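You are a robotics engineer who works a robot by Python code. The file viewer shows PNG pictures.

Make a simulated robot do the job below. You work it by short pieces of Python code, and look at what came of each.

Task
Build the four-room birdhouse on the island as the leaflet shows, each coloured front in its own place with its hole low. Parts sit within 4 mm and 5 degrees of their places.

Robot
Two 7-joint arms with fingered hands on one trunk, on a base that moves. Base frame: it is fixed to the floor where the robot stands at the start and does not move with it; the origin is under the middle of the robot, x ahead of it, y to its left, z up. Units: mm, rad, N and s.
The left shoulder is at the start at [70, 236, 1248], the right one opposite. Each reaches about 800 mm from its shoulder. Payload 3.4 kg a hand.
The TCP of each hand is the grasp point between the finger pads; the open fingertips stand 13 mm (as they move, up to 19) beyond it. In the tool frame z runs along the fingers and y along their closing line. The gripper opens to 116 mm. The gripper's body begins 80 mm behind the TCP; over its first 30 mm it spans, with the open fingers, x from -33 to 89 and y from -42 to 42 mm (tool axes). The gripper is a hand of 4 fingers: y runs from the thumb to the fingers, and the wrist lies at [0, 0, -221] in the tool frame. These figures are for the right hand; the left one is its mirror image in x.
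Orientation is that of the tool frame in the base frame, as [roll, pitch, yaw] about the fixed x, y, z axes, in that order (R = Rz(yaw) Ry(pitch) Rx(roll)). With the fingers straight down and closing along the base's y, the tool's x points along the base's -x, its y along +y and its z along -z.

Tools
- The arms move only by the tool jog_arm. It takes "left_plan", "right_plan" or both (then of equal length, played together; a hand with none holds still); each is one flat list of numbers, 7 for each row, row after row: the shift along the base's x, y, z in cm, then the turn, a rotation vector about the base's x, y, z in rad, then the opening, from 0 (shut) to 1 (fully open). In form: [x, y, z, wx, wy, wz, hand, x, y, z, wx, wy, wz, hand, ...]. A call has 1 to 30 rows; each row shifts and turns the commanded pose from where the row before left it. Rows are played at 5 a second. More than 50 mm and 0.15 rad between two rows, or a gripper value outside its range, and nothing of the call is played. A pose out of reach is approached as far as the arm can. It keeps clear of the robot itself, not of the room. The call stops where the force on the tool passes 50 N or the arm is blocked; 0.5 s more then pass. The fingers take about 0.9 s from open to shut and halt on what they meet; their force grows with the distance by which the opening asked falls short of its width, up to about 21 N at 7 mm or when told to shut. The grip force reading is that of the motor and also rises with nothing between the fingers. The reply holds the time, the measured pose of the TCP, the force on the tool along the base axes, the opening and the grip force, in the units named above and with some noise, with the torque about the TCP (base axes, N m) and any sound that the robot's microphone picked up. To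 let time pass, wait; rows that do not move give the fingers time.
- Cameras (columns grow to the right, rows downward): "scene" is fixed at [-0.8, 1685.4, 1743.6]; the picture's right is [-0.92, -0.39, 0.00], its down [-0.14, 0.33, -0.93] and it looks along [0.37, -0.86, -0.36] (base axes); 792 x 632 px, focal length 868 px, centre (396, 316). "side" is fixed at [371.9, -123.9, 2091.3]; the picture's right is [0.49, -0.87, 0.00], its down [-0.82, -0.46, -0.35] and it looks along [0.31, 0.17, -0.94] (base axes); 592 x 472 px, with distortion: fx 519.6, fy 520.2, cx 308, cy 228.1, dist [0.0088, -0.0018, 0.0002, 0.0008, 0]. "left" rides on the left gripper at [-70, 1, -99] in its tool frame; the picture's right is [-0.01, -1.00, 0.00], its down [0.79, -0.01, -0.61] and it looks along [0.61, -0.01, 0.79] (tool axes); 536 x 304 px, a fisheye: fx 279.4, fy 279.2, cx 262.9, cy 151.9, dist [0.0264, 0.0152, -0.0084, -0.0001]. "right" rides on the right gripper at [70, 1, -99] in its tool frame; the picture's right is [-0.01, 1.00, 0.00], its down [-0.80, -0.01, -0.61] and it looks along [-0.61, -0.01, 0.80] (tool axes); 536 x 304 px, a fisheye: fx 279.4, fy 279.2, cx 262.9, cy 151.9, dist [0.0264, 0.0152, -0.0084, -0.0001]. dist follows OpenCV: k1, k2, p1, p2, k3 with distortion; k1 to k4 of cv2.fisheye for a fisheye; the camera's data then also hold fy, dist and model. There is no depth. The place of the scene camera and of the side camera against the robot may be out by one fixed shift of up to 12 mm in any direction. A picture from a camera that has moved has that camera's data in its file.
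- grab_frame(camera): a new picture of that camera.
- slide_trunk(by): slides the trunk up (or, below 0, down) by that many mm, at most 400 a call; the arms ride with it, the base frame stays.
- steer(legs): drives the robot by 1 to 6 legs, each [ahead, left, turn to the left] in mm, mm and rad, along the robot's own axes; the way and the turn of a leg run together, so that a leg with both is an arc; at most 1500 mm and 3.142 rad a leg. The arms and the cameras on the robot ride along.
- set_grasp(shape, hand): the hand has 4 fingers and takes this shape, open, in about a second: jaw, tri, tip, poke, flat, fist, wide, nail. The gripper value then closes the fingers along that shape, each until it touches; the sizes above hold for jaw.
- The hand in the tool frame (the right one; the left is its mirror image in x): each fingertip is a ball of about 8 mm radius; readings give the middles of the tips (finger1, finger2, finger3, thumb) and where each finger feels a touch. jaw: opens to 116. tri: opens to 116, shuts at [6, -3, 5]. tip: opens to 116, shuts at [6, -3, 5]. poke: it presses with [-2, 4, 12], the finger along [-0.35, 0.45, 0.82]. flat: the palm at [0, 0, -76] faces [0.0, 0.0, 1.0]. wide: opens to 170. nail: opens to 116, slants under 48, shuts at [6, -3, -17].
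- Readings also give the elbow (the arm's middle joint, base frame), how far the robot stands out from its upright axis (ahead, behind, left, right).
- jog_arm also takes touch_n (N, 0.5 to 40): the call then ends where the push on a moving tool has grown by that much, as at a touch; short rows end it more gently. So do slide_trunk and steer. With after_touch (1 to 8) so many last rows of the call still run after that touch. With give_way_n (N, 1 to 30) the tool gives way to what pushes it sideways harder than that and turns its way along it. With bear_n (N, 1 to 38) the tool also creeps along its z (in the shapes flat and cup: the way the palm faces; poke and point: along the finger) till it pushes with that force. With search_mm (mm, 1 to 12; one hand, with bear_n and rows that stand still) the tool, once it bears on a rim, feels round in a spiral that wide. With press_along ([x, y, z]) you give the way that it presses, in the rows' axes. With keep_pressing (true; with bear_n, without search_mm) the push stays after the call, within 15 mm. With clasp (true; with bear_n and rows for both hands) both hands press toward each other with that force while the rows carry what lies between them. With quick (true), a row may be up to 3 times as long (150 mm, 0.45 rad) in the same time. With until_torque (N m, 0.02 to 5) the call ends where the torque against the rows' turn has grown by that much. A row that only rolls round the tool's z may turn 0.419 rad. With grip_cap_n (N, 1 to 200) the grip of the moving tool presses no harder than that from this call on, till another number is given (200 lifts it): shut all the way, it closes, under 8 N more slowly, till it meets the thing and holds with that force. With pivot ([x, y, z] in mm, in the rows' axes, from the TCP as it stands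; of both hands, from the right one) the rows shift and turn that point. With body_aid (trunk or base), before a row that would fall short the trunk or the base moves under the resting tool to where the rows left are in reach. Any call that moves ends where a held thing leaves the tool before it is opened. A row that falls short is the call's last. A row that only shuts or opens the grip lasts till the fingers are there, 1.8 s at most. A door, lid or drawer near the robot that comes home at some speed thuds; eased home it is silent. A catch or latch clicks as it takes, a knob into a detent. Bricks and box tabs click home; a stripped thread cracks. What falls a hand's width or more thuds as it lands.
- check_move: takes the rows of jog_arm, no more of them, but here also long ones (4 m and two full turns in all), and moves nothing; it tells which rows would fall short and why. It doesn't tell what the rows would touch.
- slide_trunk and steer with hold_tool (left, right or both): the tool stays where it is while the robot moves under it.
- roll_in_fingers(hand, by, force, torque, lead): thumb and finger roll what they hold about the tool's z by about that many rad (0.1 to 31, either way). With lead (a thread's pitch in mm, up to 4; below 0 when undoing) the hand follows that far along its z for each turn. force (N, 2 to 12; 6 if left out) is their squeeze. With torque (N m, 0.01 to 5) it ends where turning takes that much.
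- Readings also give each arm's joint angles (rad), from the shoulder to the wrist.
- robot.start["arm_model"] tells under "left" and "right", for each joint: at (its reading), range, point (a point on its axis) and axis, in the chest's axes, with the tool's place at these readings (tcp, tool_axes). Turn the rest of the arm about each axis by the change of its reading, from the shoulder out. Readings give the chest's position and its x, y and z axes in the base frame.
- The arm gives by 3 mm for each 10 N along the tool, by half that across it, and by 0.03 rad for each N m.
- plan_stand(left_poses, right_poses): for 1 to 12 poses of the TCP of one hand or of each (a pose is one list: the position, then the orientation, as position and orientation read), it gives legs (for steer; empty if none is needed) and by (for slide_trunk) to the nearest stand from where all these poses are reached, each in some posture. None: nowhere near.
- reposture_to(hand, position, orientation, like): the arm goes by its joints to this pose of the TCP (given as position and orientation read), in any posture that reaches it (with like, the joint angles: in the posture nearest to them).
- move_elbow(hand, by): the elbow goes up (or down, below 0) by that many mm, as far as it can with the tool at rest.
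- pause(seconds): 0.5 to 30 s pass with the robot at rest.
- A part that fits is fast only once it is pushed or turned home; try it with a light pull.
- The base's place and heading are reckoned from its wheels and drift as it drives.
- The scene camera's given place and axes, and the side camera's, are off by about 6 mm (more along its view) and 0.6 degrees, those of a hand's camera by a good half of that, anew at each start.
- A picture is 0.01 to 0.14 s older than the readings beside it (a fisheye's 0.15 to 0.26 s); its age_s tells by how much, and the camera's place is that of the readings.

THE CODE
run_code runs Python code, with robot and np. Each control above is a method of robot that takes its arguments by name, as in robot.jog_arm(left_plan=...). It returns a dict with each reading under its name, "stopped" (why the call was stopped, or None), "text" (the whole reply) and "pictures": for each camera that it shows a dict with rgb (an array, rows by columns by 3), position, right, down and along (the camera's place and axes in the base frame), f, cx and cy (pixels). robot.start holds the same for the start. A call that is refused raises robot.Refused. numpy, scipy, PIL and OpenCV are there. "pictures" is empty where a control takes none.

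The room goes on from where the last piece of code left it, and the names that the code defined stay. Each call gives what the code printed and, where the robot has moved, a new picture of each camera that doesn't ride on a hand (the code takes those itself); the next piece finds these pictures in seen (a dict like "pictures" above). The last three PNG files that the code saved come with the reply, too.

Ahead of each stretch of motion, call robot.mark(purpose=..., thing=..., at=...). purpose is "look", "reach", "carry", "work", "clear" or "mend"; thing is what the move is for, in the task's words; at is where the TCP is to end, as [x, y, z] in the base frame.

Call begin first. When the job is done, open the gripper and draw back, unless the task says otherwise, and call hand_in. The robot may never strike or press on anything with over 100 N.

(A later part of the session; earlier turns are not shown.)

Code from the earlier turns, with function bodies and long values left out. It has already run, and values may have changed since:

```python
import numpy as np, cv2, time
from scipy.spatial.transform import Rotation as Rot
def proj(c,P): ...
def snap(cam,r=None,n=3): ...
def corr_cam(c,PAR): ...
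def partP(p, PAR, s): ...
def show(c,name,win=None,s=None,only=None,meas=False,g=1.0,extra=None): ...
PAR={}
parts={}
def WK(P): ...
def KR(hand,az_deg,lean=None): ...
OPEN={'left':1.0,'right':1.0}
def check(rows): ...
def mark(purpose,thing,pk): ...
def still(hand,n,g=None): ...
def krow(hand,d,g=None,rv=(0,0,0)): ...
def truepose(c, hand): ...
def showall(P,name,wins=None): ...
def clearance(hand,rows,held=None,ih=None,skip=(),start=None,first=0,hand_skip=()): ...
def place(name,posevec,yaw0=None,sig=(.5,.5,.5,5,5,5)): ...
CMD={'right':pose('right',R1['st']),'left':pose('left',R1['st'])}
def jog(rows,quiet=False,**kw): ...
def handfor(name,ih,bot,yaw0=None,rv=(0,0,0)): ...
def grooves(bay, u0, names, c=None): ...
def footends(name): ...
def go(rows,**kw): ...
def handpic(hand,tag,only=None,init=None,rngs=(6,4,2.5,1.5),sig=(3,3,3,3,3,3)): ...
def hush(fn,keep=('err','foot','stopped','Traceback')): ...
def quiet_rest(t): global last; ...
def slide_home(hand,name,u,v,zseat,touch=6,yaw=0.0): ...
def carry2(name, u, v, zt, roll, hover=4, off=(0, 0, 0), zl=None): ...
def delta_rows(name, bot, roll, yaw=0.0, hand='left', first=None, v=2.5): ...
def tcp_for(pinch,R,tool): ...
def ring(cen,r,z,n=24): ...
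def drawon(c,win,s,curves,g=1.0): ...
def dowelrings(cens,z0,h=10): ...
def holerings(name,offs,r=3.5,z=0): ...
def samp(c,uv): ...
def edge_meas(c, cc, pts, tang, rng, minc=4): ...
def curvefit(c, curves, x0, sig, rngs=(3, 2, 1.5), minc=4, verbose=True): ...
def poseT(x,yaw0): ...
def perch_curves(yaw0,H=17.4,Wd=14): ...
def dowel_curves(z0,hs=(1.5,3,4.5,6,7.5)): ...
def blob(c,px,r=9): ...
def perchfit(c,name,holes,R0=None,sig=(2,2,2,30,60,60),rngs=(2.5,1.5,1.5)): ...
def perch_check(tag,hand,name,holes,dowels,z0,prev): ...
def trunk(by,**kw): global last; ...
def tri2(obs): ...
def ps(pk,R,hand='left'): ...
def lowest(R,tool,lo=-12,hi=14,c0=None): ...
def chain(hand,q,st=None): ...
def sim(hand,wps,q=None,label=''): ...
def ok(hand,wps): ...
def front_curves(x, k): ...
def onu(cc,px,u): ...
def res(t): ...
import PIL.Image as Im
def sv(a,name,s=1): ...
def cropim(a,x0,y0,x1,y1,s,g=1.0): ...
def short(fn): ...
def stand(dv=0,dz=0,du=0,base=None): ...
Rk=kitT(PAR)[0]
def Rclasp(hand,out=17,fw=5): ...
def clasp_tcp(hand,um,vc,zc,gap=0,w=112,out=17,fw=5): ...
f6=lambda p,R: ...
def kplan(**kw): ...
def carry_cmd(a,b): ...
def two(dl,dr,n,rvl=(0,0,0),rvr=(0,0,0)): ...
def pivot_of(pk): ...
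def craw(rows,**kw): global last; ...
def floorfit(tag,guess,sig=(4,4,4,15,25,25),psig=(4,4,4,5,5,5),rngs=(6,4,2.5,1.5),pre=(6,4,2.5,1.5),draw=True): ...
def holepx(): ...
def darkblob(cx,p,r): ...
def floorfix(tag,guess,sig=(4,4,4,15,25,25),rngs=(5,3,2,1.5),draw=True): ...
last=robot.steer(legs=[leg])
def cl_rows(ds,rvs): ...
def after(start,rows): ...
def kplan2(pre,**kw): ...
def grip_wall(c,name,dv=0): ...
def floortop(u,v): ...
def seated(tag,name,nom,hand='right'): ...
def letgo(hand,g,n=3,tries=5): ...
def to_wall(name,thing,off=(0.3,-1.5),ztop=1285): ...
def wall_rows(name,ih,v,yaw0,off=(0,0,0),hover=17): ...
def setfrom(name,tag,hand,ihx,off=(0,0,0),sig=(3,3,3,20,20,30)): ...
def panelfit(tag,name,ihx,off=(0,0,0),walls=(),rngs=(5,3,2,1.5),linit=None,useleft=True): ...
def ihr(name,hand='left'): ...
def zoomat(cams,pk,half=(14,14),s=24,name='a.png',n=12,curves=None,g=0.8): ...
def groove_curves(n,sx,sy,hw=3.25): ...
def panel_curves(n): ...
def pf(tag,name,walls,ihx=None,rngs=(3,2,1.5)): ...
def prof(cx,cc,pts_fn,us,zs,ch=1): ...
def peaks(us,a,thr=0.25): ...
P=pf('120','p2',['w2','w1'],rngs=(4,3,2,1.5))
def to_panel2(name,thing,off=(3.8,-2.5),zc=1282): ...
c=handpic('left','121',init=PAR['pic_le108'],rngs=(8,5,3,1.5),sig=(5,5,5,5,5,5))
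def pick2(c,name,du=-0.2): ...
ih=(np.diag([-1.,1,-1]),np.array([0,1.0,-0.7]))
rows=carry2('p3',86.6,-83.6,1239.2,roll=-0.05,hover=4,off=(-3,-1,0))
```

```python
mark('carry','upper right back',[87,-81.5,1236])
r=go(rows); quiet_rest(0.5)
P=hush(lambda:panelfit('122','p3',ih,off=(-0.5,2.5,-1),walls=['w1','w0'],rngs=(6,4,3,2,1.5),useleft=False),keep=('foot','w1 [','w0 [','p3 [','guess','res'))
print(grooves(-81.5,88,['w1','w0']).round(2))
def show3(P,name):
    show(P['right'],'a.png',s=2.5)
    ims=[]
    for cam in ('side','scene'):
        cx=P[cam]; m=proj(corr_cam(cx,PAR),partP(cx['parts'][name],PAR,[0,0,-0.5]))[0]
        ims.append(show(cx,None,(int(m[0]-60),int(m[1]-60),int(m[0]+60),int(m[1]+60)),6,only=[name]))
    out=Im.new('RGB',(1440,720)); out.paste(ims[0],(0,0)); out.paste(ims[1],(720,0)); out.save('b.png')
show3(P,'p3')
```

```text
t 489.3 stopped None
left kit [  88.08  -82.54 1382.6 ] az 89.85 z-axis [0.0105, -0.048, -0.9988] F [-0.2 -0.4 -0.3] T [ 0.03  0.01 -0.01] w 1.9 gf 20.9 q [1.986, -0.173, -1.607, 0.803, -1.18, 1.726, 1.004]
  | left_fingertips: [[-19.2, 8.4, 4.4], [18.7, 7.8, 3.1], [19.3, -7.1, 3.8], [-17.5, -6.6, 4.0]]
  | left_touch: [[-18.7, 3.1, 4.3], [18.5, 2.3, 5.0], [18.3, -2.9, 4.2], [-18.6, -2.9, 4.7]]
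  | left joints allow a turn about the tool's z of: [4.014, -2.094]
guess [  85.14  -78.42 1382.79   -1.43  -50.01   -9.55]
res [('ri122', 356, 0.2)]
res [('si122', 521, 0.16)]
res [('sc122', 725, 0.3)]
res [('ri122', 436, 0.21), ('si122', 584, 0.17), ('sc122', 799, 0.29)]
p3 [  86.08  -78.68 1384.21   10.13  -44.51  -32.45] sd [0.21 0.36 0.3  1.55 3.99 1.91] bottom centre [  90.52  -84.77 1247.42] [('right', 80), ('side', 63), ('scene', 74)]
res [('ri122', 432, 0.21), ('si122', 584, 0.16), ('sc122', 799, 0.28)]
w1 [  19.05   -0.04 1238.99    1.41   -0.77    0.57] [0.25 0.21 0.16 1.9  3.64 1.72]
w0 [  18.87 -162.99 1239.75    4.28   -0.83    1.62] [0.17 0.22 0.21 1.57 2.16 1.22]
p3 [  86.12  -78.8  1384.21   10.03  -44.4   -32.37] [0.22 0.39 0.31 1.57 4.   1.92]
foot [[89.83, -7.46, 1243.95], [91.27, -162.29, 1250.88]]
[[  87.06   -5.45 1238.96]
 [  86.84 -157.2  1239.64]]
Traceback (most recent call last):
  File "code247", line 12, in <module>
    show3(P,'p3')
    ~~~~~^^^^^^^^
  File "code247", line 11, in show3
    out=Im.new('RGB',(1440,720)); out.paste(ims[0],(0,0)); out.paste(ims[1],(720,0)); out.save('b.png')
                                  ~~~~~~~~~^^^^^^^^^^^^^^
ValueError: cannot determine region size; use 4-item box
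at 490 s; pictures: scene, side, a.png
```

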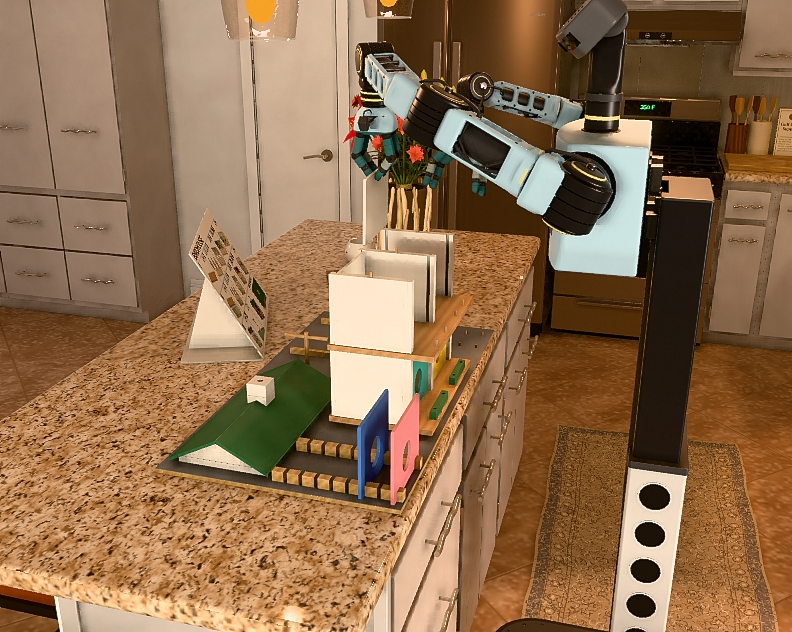

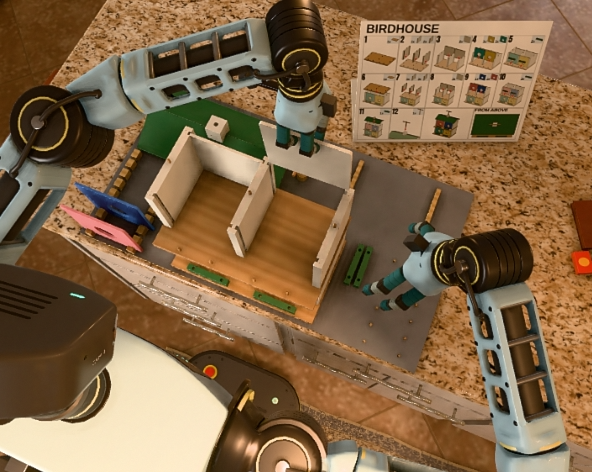

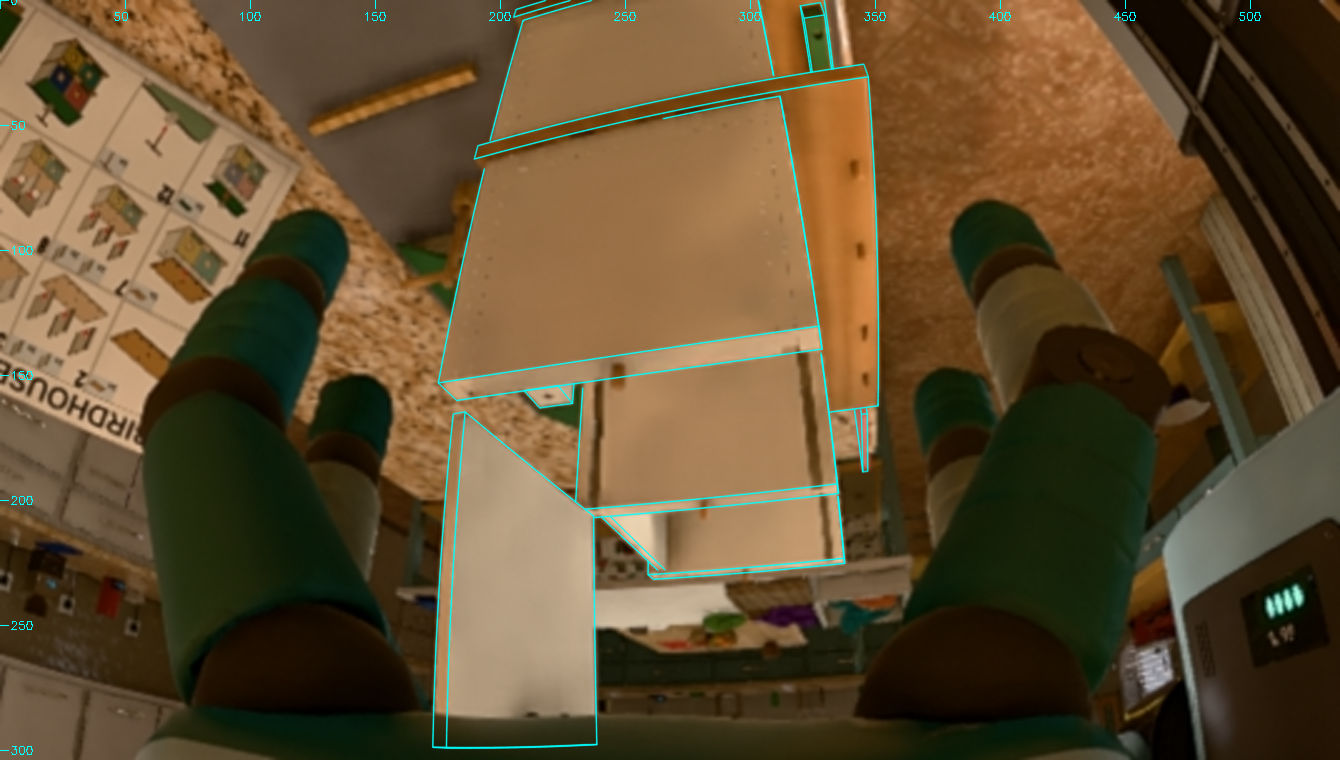

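```python
ih1=ihr('p3')
rows=delta_rows('p3',[88.0,-86.9,1238.4],-0.052,yaw=-0.001,first=2.5,v=1.5)
print((rows[:,:3]@Rk*10).round(2).tolist(),(rows[:,3:6]@Rk).sum(0).round(4))
r=jog({'left':rows},touch_n=2.5); quiet_rest(0.5)
P=pf('123','p3',['w1','w0'])
```

```text
[[0.61, -0.33, -0.83], [0.61, -0.33, -0.83], [0.61, -0.33, -0.83], [0.0, 0.0, -1.62], [0.0, 0.0, -1.62], [0.0, 0.0, -1.62], [0.0, 0.0, -1.62]] [-0.007  0.032 -0.012]
t 492.4 stopped None
left kit [  86.83  -81.99 1374.2 ] az 89.04 z-axis [-0.0205, -0.0546, -0.9983] F [-0.1  0.  -0.3] T [-0.02  0.01  0.03] w 2.2 gf 20.9 q [1.962, -0.176, -1.607, 0.782, -1.175, 1.73, 0.976]
  | left_fingertips: [[-19.2, 8.4, 4.4], [18.7, 7.8, 3.1], [19.3, -7.1, 3.8], [-17.5, -6.6, 4.0]]
  | left_touch: [[-18.3, 2.3, 4.1], [19.0, 3.6, 3.4], [19.1, -2.6, 3.7], [-18.2, -3.1, 4.1]]
  | left joints allow a turn about the tool's z of: [4.014, -2.094]
p3 [  86.87  -79.15 1375.07   -8.55  -48.77   -3.37] sd [0.2  0.36 0.3  1.53 3.86 1.91] bottom centre [  87.33  -85.82 1238.23] [('right', 90), ('side', 65), ('scene', 70)]
w1 [  19.08    0.15 1238.99    1.67   -1.55    0.71] [0.25 0.21 0.16 1.9  3.6  1.69]
w0 [  18.92 -163.02 1239.82    4.81   -0.82    2.48] [0.16 0.22 0.21 1.58 1.74 1.17]
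p3 [  86.88  -79.09 1375.09   -8.14  -48.84   -3.68] [0.22 0.38 0.31 1.55 3.85 1.91]
foot [[88.02, -8.37, 1234.48], [86.75, -163.18, 1242.04]]
at 493 s; pictures: scene, side
```

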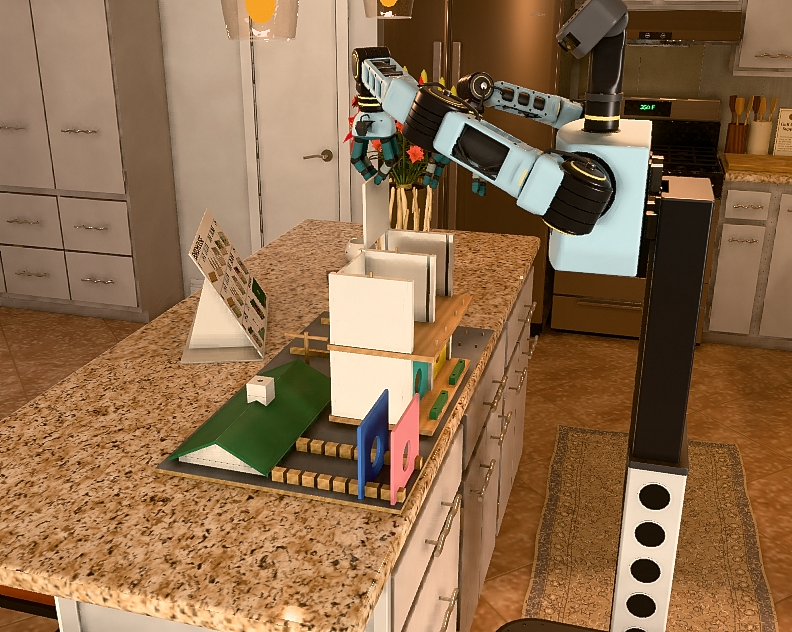

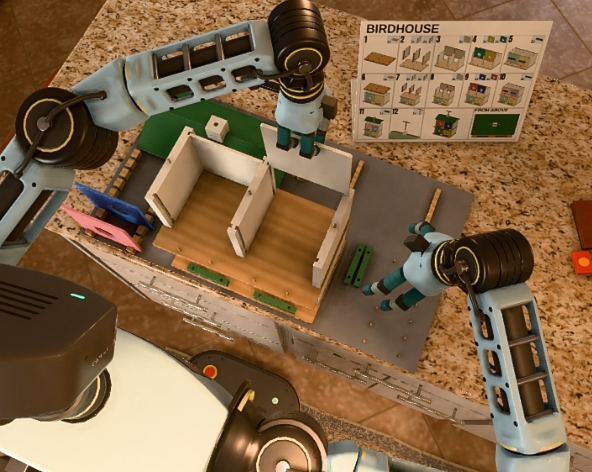

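```python
ih1=ihr('p3')
mark('work','upper right back',[86,-79.5,1374])
rows=np.array([krow('left',[0,1.1,0])]*2+[krow('left',[-0.2,0.05,0],rv=[0,0,0.0015])]*6)
r=jog({'left':rows},touch_n=3); quiet_rest(0.5)
P=pf('124','p3',['w1','w0','w2'])
```

```text
t 494.9 stopped None
left kit [  87.27  -80.83 1374.3 ] az 89.56 z-axis [-0.021, -0.0578, -0.9981] F [ 0.5 -0.2  0.7] T [-0.   -0.01 -0.02] w 2.2 gf 20.7 q [1.963, -0.159, -1.606, 0.81, -1.173, 1.726, 0.993]
  | left_fingertips: [[-19.2, 8.4, 4.4], [18.7, 7.8, 3.1], [19.3, -7.1, 3.8], [-17.5, -6.6, 4.0]]
  | left_touch: [[-19.9, 3.9, 4.0], [19.7, 3.6, 3.4], [19.5, -3.1, 4.1], [-18.1, -3.3, 3.8]]
  | left joints allow a turn about the tool's z of: [4.014, -2.094]
p3 [  85.72  -76.32 1375.89    0.52  -51.63   -5.81] sd [0.2  0.34 0.29 1.5  3.77 1.86] bottom centre [  86.51  -83.39 1239.07] [('right', 82), ('side', 61), ('scene', 70)]
w1 [  19.08    0.07 1239.      1.88   -0.9     0.87] [0.26 0.23 0.16 1.91 3.64 1.72]
w0 [  18.96 -162.92 1239.83    5.25   -0.78    2.89] [0.18 0.23 0.21 1.58 1.72 1.32]
w2 [  19.47  163.03 1238.91    1.2     0.5     2.4 ] [0.16 0.23 0.16 2.22 2.36 1.38]
p3 [  85.75  -76.24 1375.9     0.4   -51.76   -5.65] [0.22 0.38 0.31 1.53 3.78 1.88]
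foot [[86.5, -5.93, 1235.08], [86.54, -160.72, 1243.1]]
at 495 s; pictures: scene, side
```

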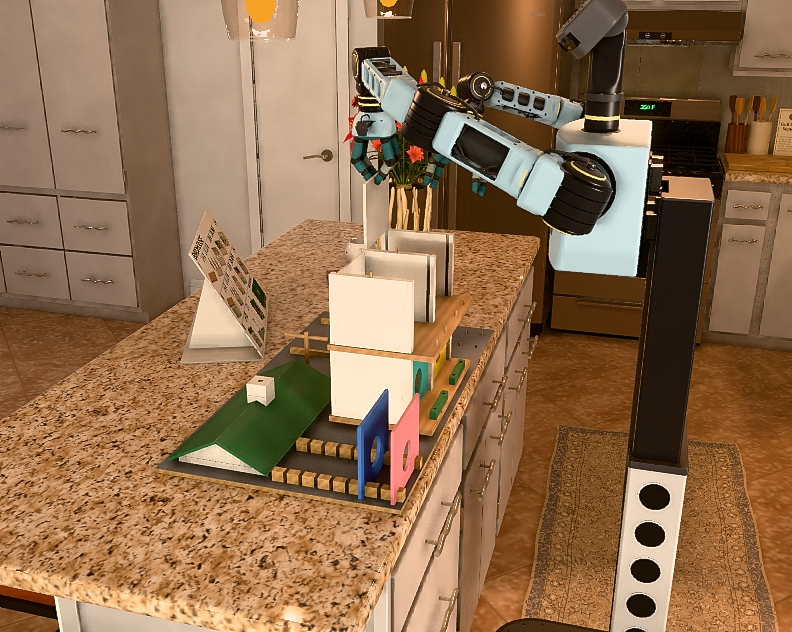

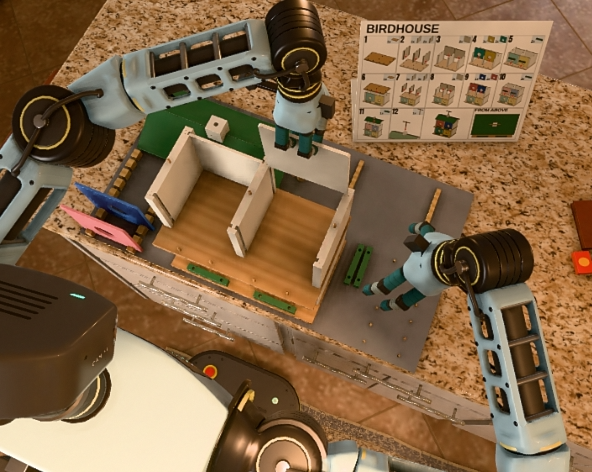

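```python
ih1=ihr('p3')
mark('carry','upper right back',[87,-81.5,1236])
rows=np.array([krow('left',[0.25,1.4,-0.4],rv=[0,0,0.001])]*2+[krow('left',[0,0,-1.4])]*6)
r=jog({'left':rows},touch_n=2.5); quiet_rest(0.5)
P=pf('125','p3',['w1','w0','w2'])
```

```text
t 497.4 stopped stopped in row 7 (left hand): the force on the tool changed by as much as was asked; the commanded pose now lies on the row's line, as far along as the tool got
left kit [  87.67  -78.26 1370.  ] az 89.56 z-axis [-0.0211, -0.0598, -0.998] F [-0.3 -0.7  0.2] T [-0.05  0.02 -0.03] w 2.3 gf 21.4 q [1.955, -0.143, -1.607, 0.834, -1.175, 1.716, 0.998]
  | left_fingertips: [[-19.2, 8.4, 4.4], [18.7, 7.8, 3.1], [19.3, -7.1, 3.8], [-17.5, -6.6, 4.0]]
  | left_touch: [[-19.6, 3.7, 4.1], [18.9, 2.4, 4.6], [18.8, -3.0, 4.7], [-18.0, -3.4, 3.9]]
  | left joints allow a turn about the tool's z of: [4.014, -2.094]
  | stopped in row 7 (left hand): the force on the tool changed by as much as was asked; the commanded pose now lies on the row's line, as far along as the tool got
p3 [  86.4   -73.02 1371.89   -4.29  -68.34   -0.1 ] sd [0.2  0.35 0.29 1.53 3.88 1.91] bottom centre [  86.41  -82.37 1235.21] [('right', 83), ('side', 64), ('scene', 65)]
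w1 [  19.04    0.12 1238.96    2.26   -1.38    0.82] [0.25 0.23 0.16 1.91 3.63 1.7 ]
w0 [  19.05 -164.02 1239.86    5.09    7.28    2.3 ] [0.18 0.22 0.21 1.57 1.72 1.29]
w2 [  19.47  163.06 1238.86    1.8     0.25    2.39] [0.15 0.23 0.16 2.19 2.36 1.4 ]
p3 [  86.62  -73.46 1371.69   -3.77  -67.19    0.07] [0.22 0.38 0.31 1.56 3.89 1.92]
foot [[86.9, -5.33, 1229.8], [86.32, -159.98, 1240.21]]
at 498 s; pictures: scene, side
```

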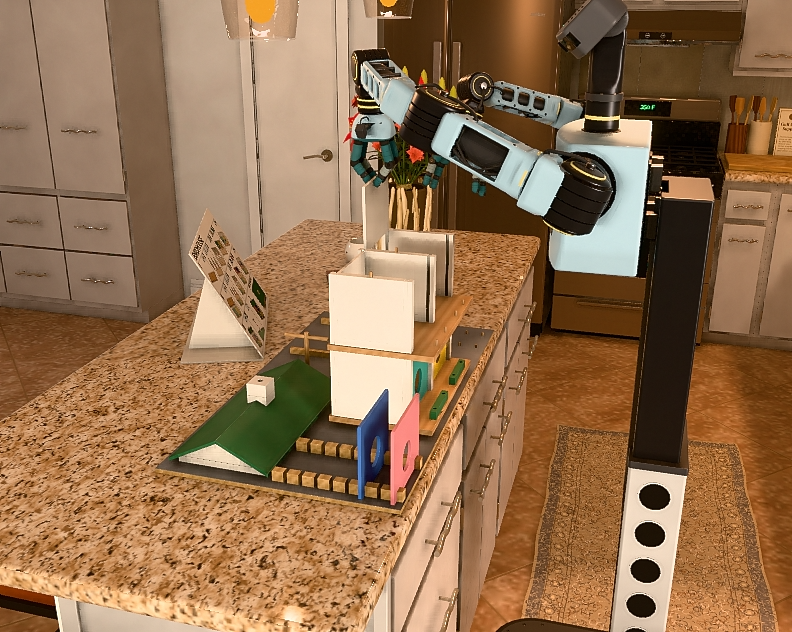

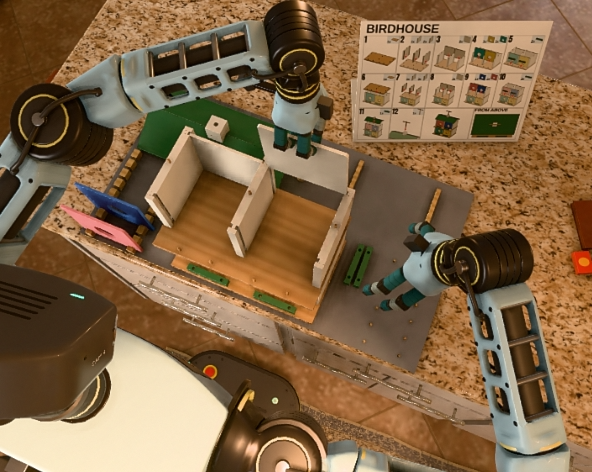

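```python
ih1=ihr('p3')
rows=np.array([krow('left',[0,0,2.0])]+[krow('left',[0.3,0.4,0],rv=[0.002,0,0.0045])]*2)
r=jog({'left':rows}); quiet_rest(0.5)
P=pf('126','p3',['w1','w0','w2'])
```

```text
t 498.6 stopped None
left kit [  86.71  -77.04 1371.7 ] az 90.02 z-axis [-0.0226, -0.048, -0.9986] F [ 0.9 -0.7 -0.5] T [-0.01 -0.05 -0.01] w 1.9 gf 21.2 q [1.958, -0.152, -1.611, 0.819, -1.175, 1.728, 1.002]
  | left_fingertips: [[-19.2, 8.4, 4.4], [18.7, 7.8, 3.1], [19.3, -7.1, 3.8], [-18.3, -7.8, 4.0]]
  | left_touch: [[-18.8, 3.0, 3.5], [18.3, 3.6, 3.5], [19.1, -3.3, 3.5], [-17.9, -3.0, 4.3]]
  | left joints allow a turn about the tool's z of: [4.014, -2.094]
p3 [  87.06  -73.42 1372.91    3.87  -49.49    2.07] sd [0.19 0.34 0.29 1.53 3.71 1.89] bottom centre [  86.78  -80.2  1236.08] [('right', 92), ('side', 65), ('scene', 67)]
w1 [  19.08    1.   1239.01    2.35   -6.33    0.98] [0.25 0.22 0.16 1.91 3.64 1.71]
w0 [  18.94 -162.9  1239.77    5.07   -0.12    1.97] [0.18 0.23 0.21 1.58 1.74 1.31]
w2 [  19.42  163.03 1238.87    2.12    0.59    2.54] [0.15 0.23 0.16 2.19 2.36 1.42]
p3 [  86.87  -72.9  1373.05    4.33  -50.38    1.31] [0.22 0.38 0.31 1.57 3.74 1.91]
foot [[86.35, -2.39, 1232.32], [87.03, -157.2, 1240.12]]
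at 499 s; pictures: scene, side
```

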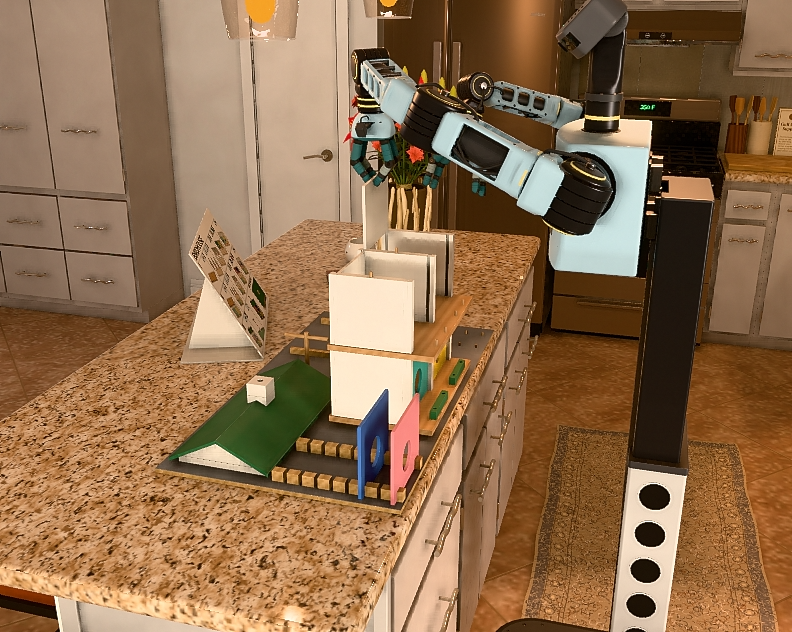

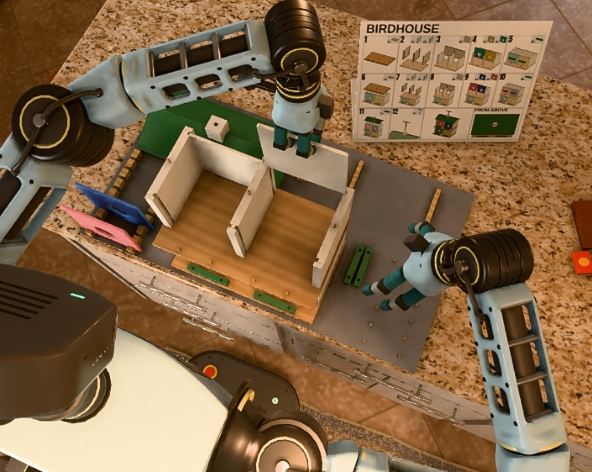

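```python
ih1=ihr('p3')
rows=np.array([krow('left',[0,0,-1.3])]*5)
r=jog({'left':rows},touch_n=2.5); quiet_rest(0.5)
P=pf('127','p3',['w1','w0','w2'])
```

```text
t 500.5 stopped None
left kit [  87.98  -77.29 1365.8 ] az 90.02 z-axis [-0.0226, -0.047, -0.9986] F [ 0.5 -0.4 -0.3] T [-0.01 -0.03  0.01] w 1.9 gf 21.3 q [1.95, -0.145, -1.616, 0.838, -1.18, 1.716, 1.009]
  | left_fingertips: [[-19.2, 8.4, 4.4], [18.7, 7.8, 3.1], [19.3, -7.1, 3.8], [-18.3, -7.8, 4.0]]
  | left_touch: [[-19.0, 2.7, 3.5], [19.0, 3.0, 4.6], [18.7, -3.2, 3.7], [-17.5, -3.0, 3.6]]
  | left joints allow a turn about the tool's z of: [4.014, -2.094]
p3 [  87.05  -73.15 1366.81    3.06  -51.7     4.27] sd [0.2  0.35 0.3  1.56 3.96 1.91] bottom centre [  86.47  -80.22 1229.99] [('right', 89), ('side', 62), ('scene', 62)]
w1 [  19.14    1.21 1239.04    1.98   -6.79    1.56] [0.25 0.23 0.16 1.92 3.59 1.69]
w0 [  18.88 -162.83 1239.67    4.74   -0.46    2.32] [0.18 0.23 0.21 1.58 1.73 1.3 ]
w2 [  19.36  163.16 1238.87    2.09    0.09    2.98] [0.16 0.23 0.16 2.22 2.36 1.4 ]
p3 [  87.03  -73.04 1366.77    3.16  -51.72    4.23] [0.22 0.38 0.32 1.59 3.97 1.93]
foot [[86.19, -2.72, 1225.95], [86.7, -157.52, 1233.96]]
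at 501 s; pictures: scene, side
```

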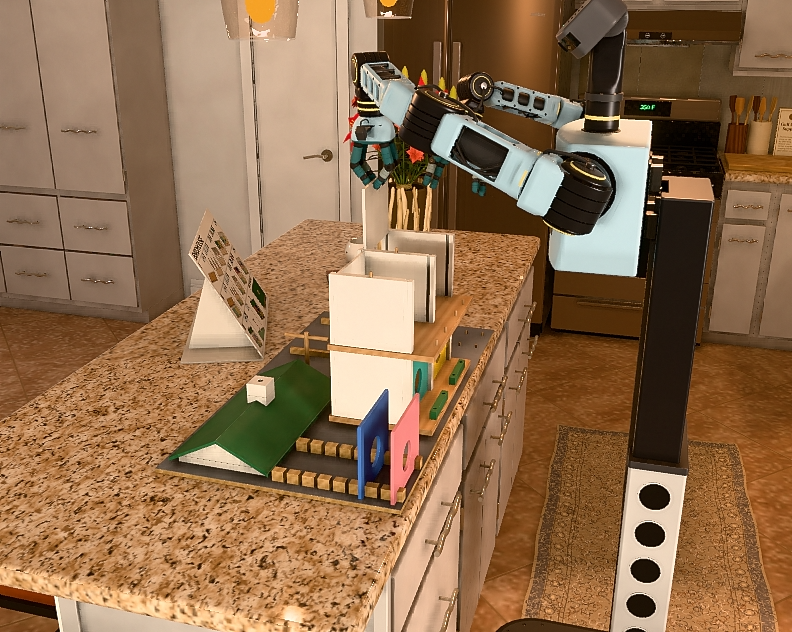

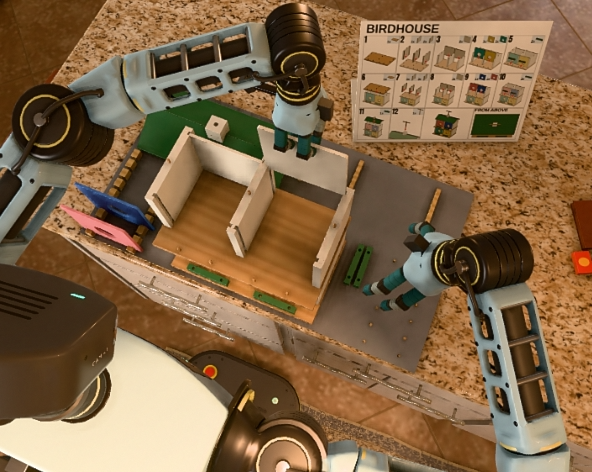

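```python
ih1=ihr('p3')
h=slide_home('left','p3',86.6,-81.3,1099.7,touch=5,yaw=0.001)
quiet_rest(0.5)
P=pf('128','p3',['w1','w0','w2'],rngs=(4,3,2,1.5))
show(P['side'],'a.png',win=(130,100,380,330),s=5)
```

```text
t 507.8 stopped stopped in row 17 (left hand): the force on the tool changed by as much as was asked; the commanded pose now lies on the row's line, as far along as the tool got
left kit [  87.16  -84.34 1235.8 ] az 90.19 z-axis [-0.0166, -0.0041, -0.9999] F [-0.  -0.2  0.2] T [ 0.01 -0.06  0.02] w 1.9 gf 21.1 q [1.751, -0.141, -1.752, 0.97, -1.293, 1.506, 1.086]
  | left_fingertips: [[-19.2, 6.8, 4.5], [18.7, 7.8, 3.1], [19.3, -7.1, 3.8], [-18.3, -7.8, 4.0]]
  | left_touch: [[-19.0, 3.5, 4.2], [19.2, 2.8, 3.6], [19.2, -3.5, 4.2], [-17.7, -3.5, 3.5]]
  | left joints allow a turn about the tool's z of: [4.014, -1.92]
  | stopped in row 17 (left hand): the force on the tool changed by as much as was asked; the commanded pose now lies on the row's line, as far along as the tool got
foot above seat 0.38
p3 [  86.81  -80.12 1237.26   -3.56   -2.3     2.33] sd [ 0.58  3.    1.01  7.74 15.21  3.14] bottom centre [  86.49  -80.44 1100.26] [('right', 14), ('side', 41), ('scene', 0)]
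w1 [  18.92    0.19 1238.98    1.13   -2.86    1.8 ] [0.25 0.23 0.16 2.41 4.24 1.61]
w0 [  18.74 -162.73 1239.69    3.08   -0.79    2.06] [0.21 0.23 0.22 1.59 1.75 1.34]
w2 [  19.34  163.23 1238.84    2.21    0.01    3.  ] [0.16 0.26 0.16 2.39 2.41 1.42]
p3 [  86.67  -80.12 1237.27   -3.99   -2.65    2.28] [ 0.6   3.    1.04  7.75 15.22  3.15]
foot [[86.67, -2.99, 1100.07], [86.05, -157.98, 1100.48]]
at 508 s; pictures: scene, side, a.png
```

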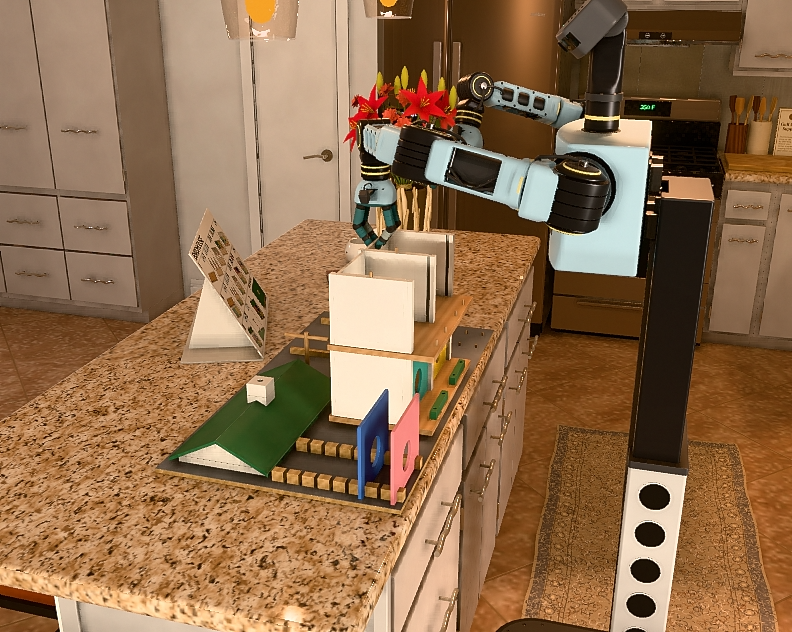

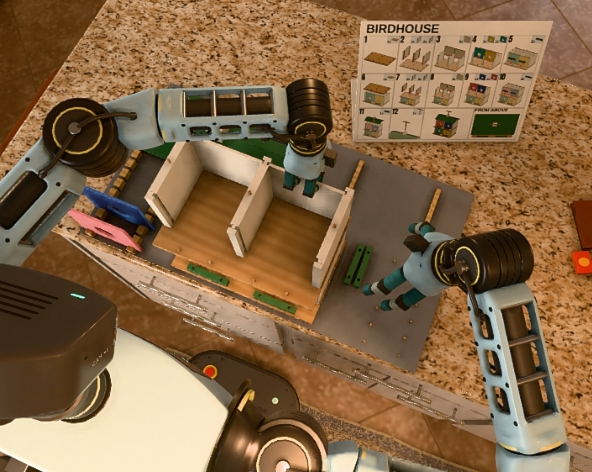

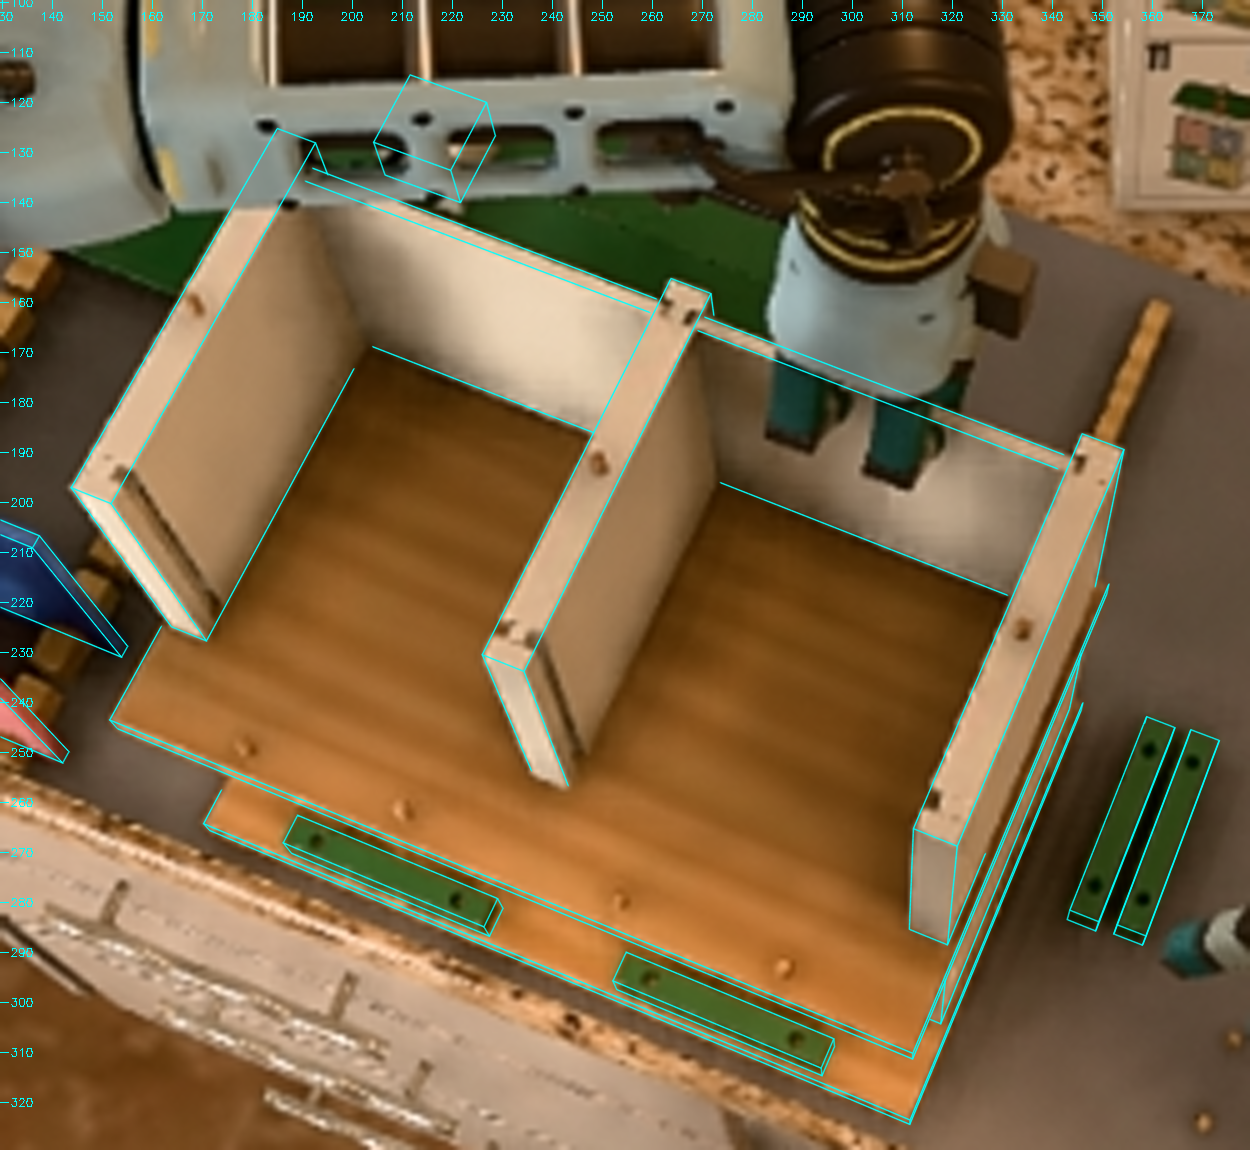

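```python
place('p3',[86.8,-81.3,1236.9,0,0,0])
for n in ('w2','w1','w0'): place(n,PAR[parts[n]['pose']].copy())
mark('clear','upper right back',[87,-84,1282])
letgo('left',16,n=2)
rows=to_panel2('p5','blue front',off=(1.5,0))
r=go(rows); OPEN['left']=8.5/116; quiet_rest(0.5)
c=handpic('left','129',init=PAR['pic_le121'],rngs=(8,5,3,1.5),sig=(5,5,5,5,5,5)); show(c,'a.png',s=2.5)
sd=snap('side',n=12); cropim(sd['flt'],350,15,560,145,6.5).save('b.png')
```

```text
released None 17.4 [[-19.1, 16.1, 3.1], [19.6, 16.2, 5.9], [19.2, -16.5, 3.7], [-18.3, -15.5, 5.2]]
17 [('hand-p5', 5.9, 16), ('hand-p3', 16.7, 1)]
t 514.1 stopped None
left kit [ -38.08  330.52 1082.1 ] az 89.45 z-axis [0.0096, 0.0019, -1.0] F [ 0.7 -0.4 -0.5] T [ 0.    0.01 -0.03] w 10.1 gf 0.1 q [1.604, 1.377, -2.037, 2.098, -1.803, 1.189, 0.754]
  | left_fingertips: [[-18.8, 13.2, 4.1], [18.8, 11.3, 4.3], [19.0, -12.6, 4.9], [-17.7, -12.7, 5.5]]
  | left joints allow a turn about the tool's z of: [3.665, -2.269]
res [('le129', 155, 0.3)]
le129 [-0.21  1.33 -3.35 -4.15 -1.32  0.03] [0.96 0.65 0.45 0.15 0.3  0.2 ]
true [ -41.72  331.18 1080.85] az 89.64 [ 0.009  0.002 -1.   ] offset [-4.    1.01 -0.85]
at 515 s; pictures: scene, side, a.png, b.png
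```

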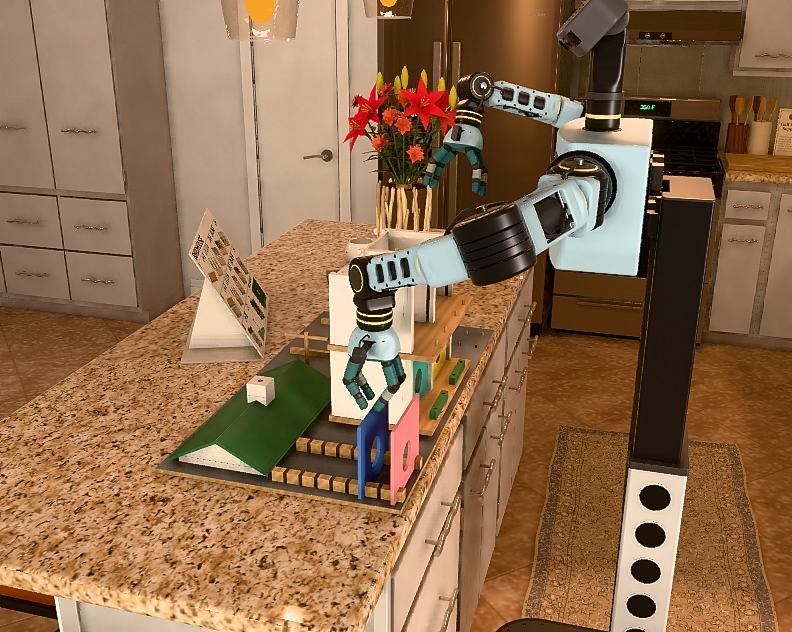

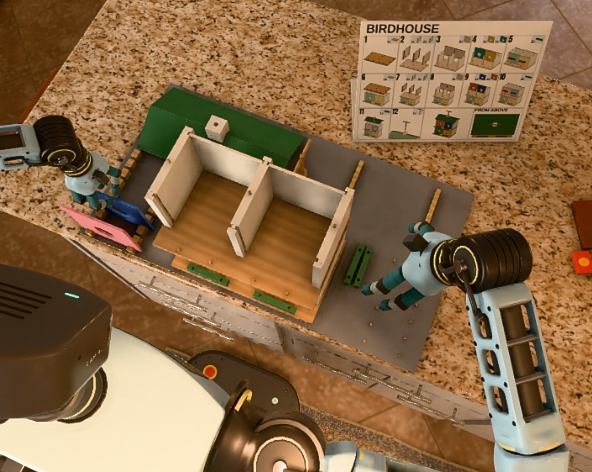

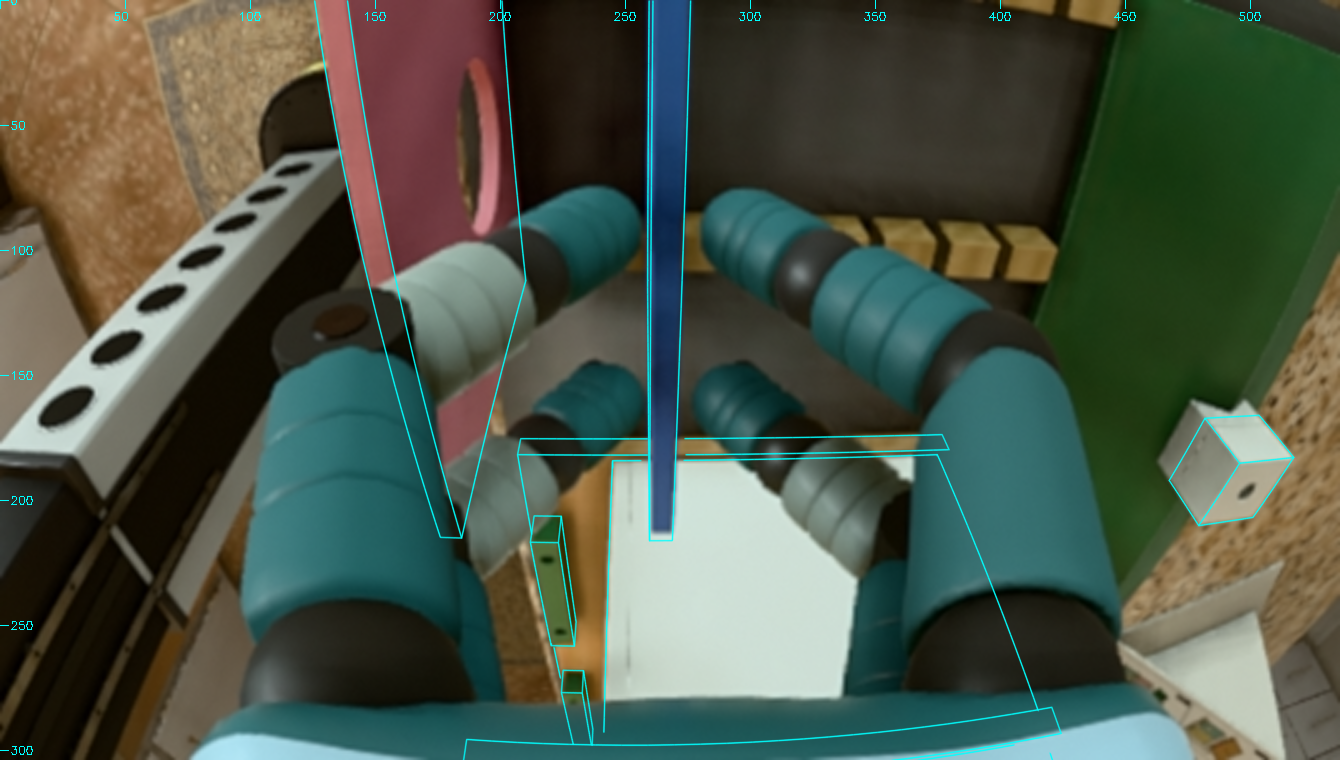

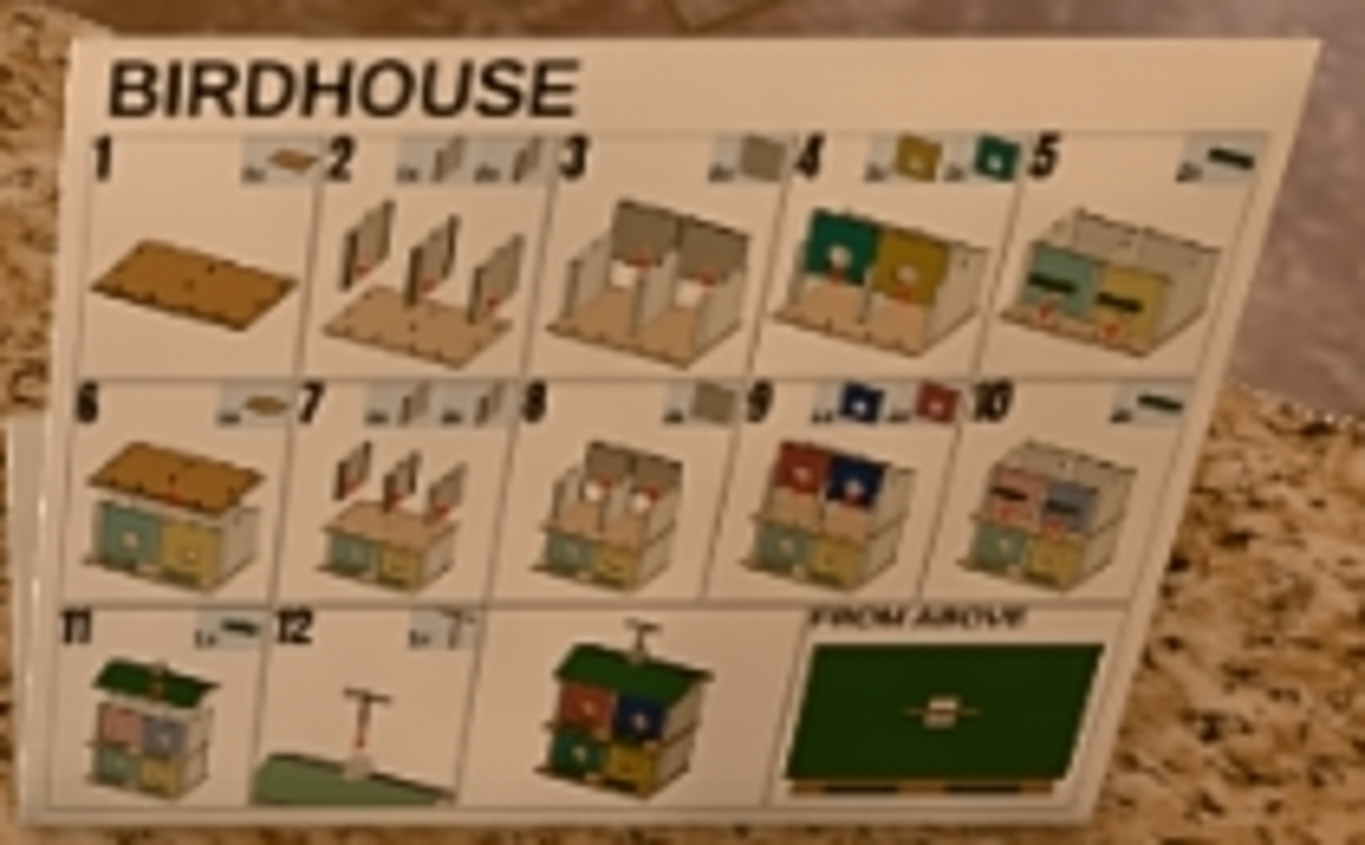

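```python
pick2(c,'p5')
parts['p5']['edges']=range(12)
ih=(np.diag([-1.,1,-1]),np.array([0,1.0,-0.7]))
def carry3(name,u,v,zt,roll=-0.05,pitch=0.015,yaw=-0.004,hover=4,off=(0,0,0)):
    p0=WK(CMD['left'][0]); R0=CMD['left'][1]
    pg,Rg=handfor(name,ih,[u+off[0],v+off[1],zt+hover+abs(roll)*77.5+off[2]],rv=(roll,pitch,yaw)); pk=WK(pg); zl=zt+137+25
    wps=[([p0[0],p0[1],1120],R0),([max(p0[0],-60),p0[1],zl],R0),([pk[0],pk[1],zl],Rg),(pk,Rg)]
    rows=kplan(left=wps,v=40,blend=[20,35,12])
    print(pk.round(1),len(rows['left']),clearance('left',rows['left'],name,ih,first=1,start=CMD['left'])); print(check(rows).split('\n')[0])
    return rows
rows=carry3('p5',-48.4,-86.5,1239.4,off=(-2,0,0))
mark('carry','blue front',[-49,-81.5,1236])
r=go(rows); quiet_rest(0.5)
P=hush(lambda:panelfit('130','p5',ih,off=(-1,2.5,0),walls=['w1','w0'],rngs=(6,4,3,2,1.5),useleft=False),keep=('foot','w1 [','w0 [','p5 [','guess','res'))
print(grooves(-81.5,-48,['w1','w0']).round(2))
def show3(P,name):
    show(P['right'],'a.png',s=2.5)
    for cam,fn in (('side','b.png'),('scene','c.png')):
        cx=P[cam]; m=proj(corr_cam(cx,PAR),partP(cx['parts'][name],PAR,[0,0,-0.5]))[0]
        show(cx,fn,(int(m[0]-70),int(m[1]-55),int(m[0]+70),int(m[1]+55)),6,only=[name])
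show3(P,'p5')
```

```text
d [  0.51   3.27 -17.67] [-0.002  0.009  0.006]
t 516.3 stopped None
left kit [ -35.88  331.27 1062.1 ] az 89.96 z-axis [-0.0006, -0.002, -1.0] F [ 0.4 -0.6  0.3] T [ 0.04 -0.02 -0.02] w 10.1 gf 0.1 q [1.56, 1.344, -2.049, 2.049, -1.813, 1.14, 0.757]
  | left_fingertips: [[-18.8, 13.2, 4.1], [18.8, 11.3, 4.3], [19.0, -12.6, 4.9], [-17.7, -12.7, 5.5]]
  | left joints allow a turn about the tool's z of: [3.665, -2.269]
t 517.4 stopped None
left kit [ -35.97  334.81 1062.4 ] az 89.96 z-axis [-0.0006, -0.002, -1.0] F [-0.  -0.4 -0. ] T [-0.   -0.01 -0.06] w 3.4 gf 20.6 q [1.56, 1.346, -2.049, 2.049, -1.813, 1.14, 0.754]
  | left_fingertips: [[-19.3, 7.7, 4.8], [18.7, 8.3, 4.4], [19.4, -7.4, 3.7], [-18.4, -6.4, 5.3]]
  | left_touch: [[-19.4, 3.1, 3.4], [18.8, 3.5, 3.5], [19.1, -3.5, 4.1], [-17.3, -3.2, 3.6]]
  | left joints allow a turn about the tool's z of: [3.665, -2.269]
[ -47.3  -79.7 1383.4] 21 [('held-w1', 4.4, 20), ('held-w0', 10.8, 20), ('held-w2', 23.7, 15)]
every row is in reach
t 522.2 stopped None
left kit [ -44.51  -84.14 1383.2 ] az 89.56 z-axis [0.0002, -0.045, -0.999] F [-0.2  0.1 -0.5] T [-0.   -0.02 -0.03] w 3.5 gf 21.2 q [2.135, 0.047, -1.592, 1.487, -1.007, 1.576, 1.44]
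  | left_fingertips: [[-19.3, 7.7, 4.8], [18.7, 8.3, 4.4], [19.4, -7.4, 3.7], [-18.3, -6.7, 2.6]]
  | left_touch: [[-18.9, 2.9, 3.5], [18.8, 2.7, 4.4], [18.8, -3.5, 4.2], [-17.2, -2.8, 3.5]]
  | left joints allow a turn about the tool's z of: [4.538, -2.269]
guess [ -46.65  -82.79 1382.4    -7.65  -45.     -0.42]
res [('ri130', 379, 0.18)]
res [('si130', 347, 0.19)]
res [('sc130', 661, 0.31)]
res [('ri130', 466, 0.19), ('si130', 401, 0.18), ('sc130', 737, 0.31)]
p5 [ -45.58  -82.38 1385.82    2.3   -49.04  -11.49] sd [0.2  0.58 0.38 1.25 5.56 1.6 ] bottom centre [ -44.01  -89.09 1248.99] [('right', 87), ('side', 54), ('scene', 76)]
res [('ri130', 468, 0.19), ('si130', 401, 0.17), ('sc130', 737, 0.31)]
w1 [  18.93    0.19 1238.97    1.53   -2.54    1.44] [0.27 0.26 0.15 2.62 4.4  1.74]
w0 [  18.81 -162.75 1239.72    3.53   -0.97    1.43] [0.17 0.23 0.2  1.58 1.74 1.46]
p5 [ -45.59  -82.52 1385.84    2.79  -48.07  -11.92] [0.22 0.6  0.4  1.36 5.68 1.6 ]
foot [[-44.15, -11.69, 1245.28], [-43.77, -166.51, 1252.73]]
[[ -49.07   -5.42 1239.08]
 [ -49.21 -157.49 1239.81]]
at 523 s; pictures: scene, side, a.png, b.png, c.png
```

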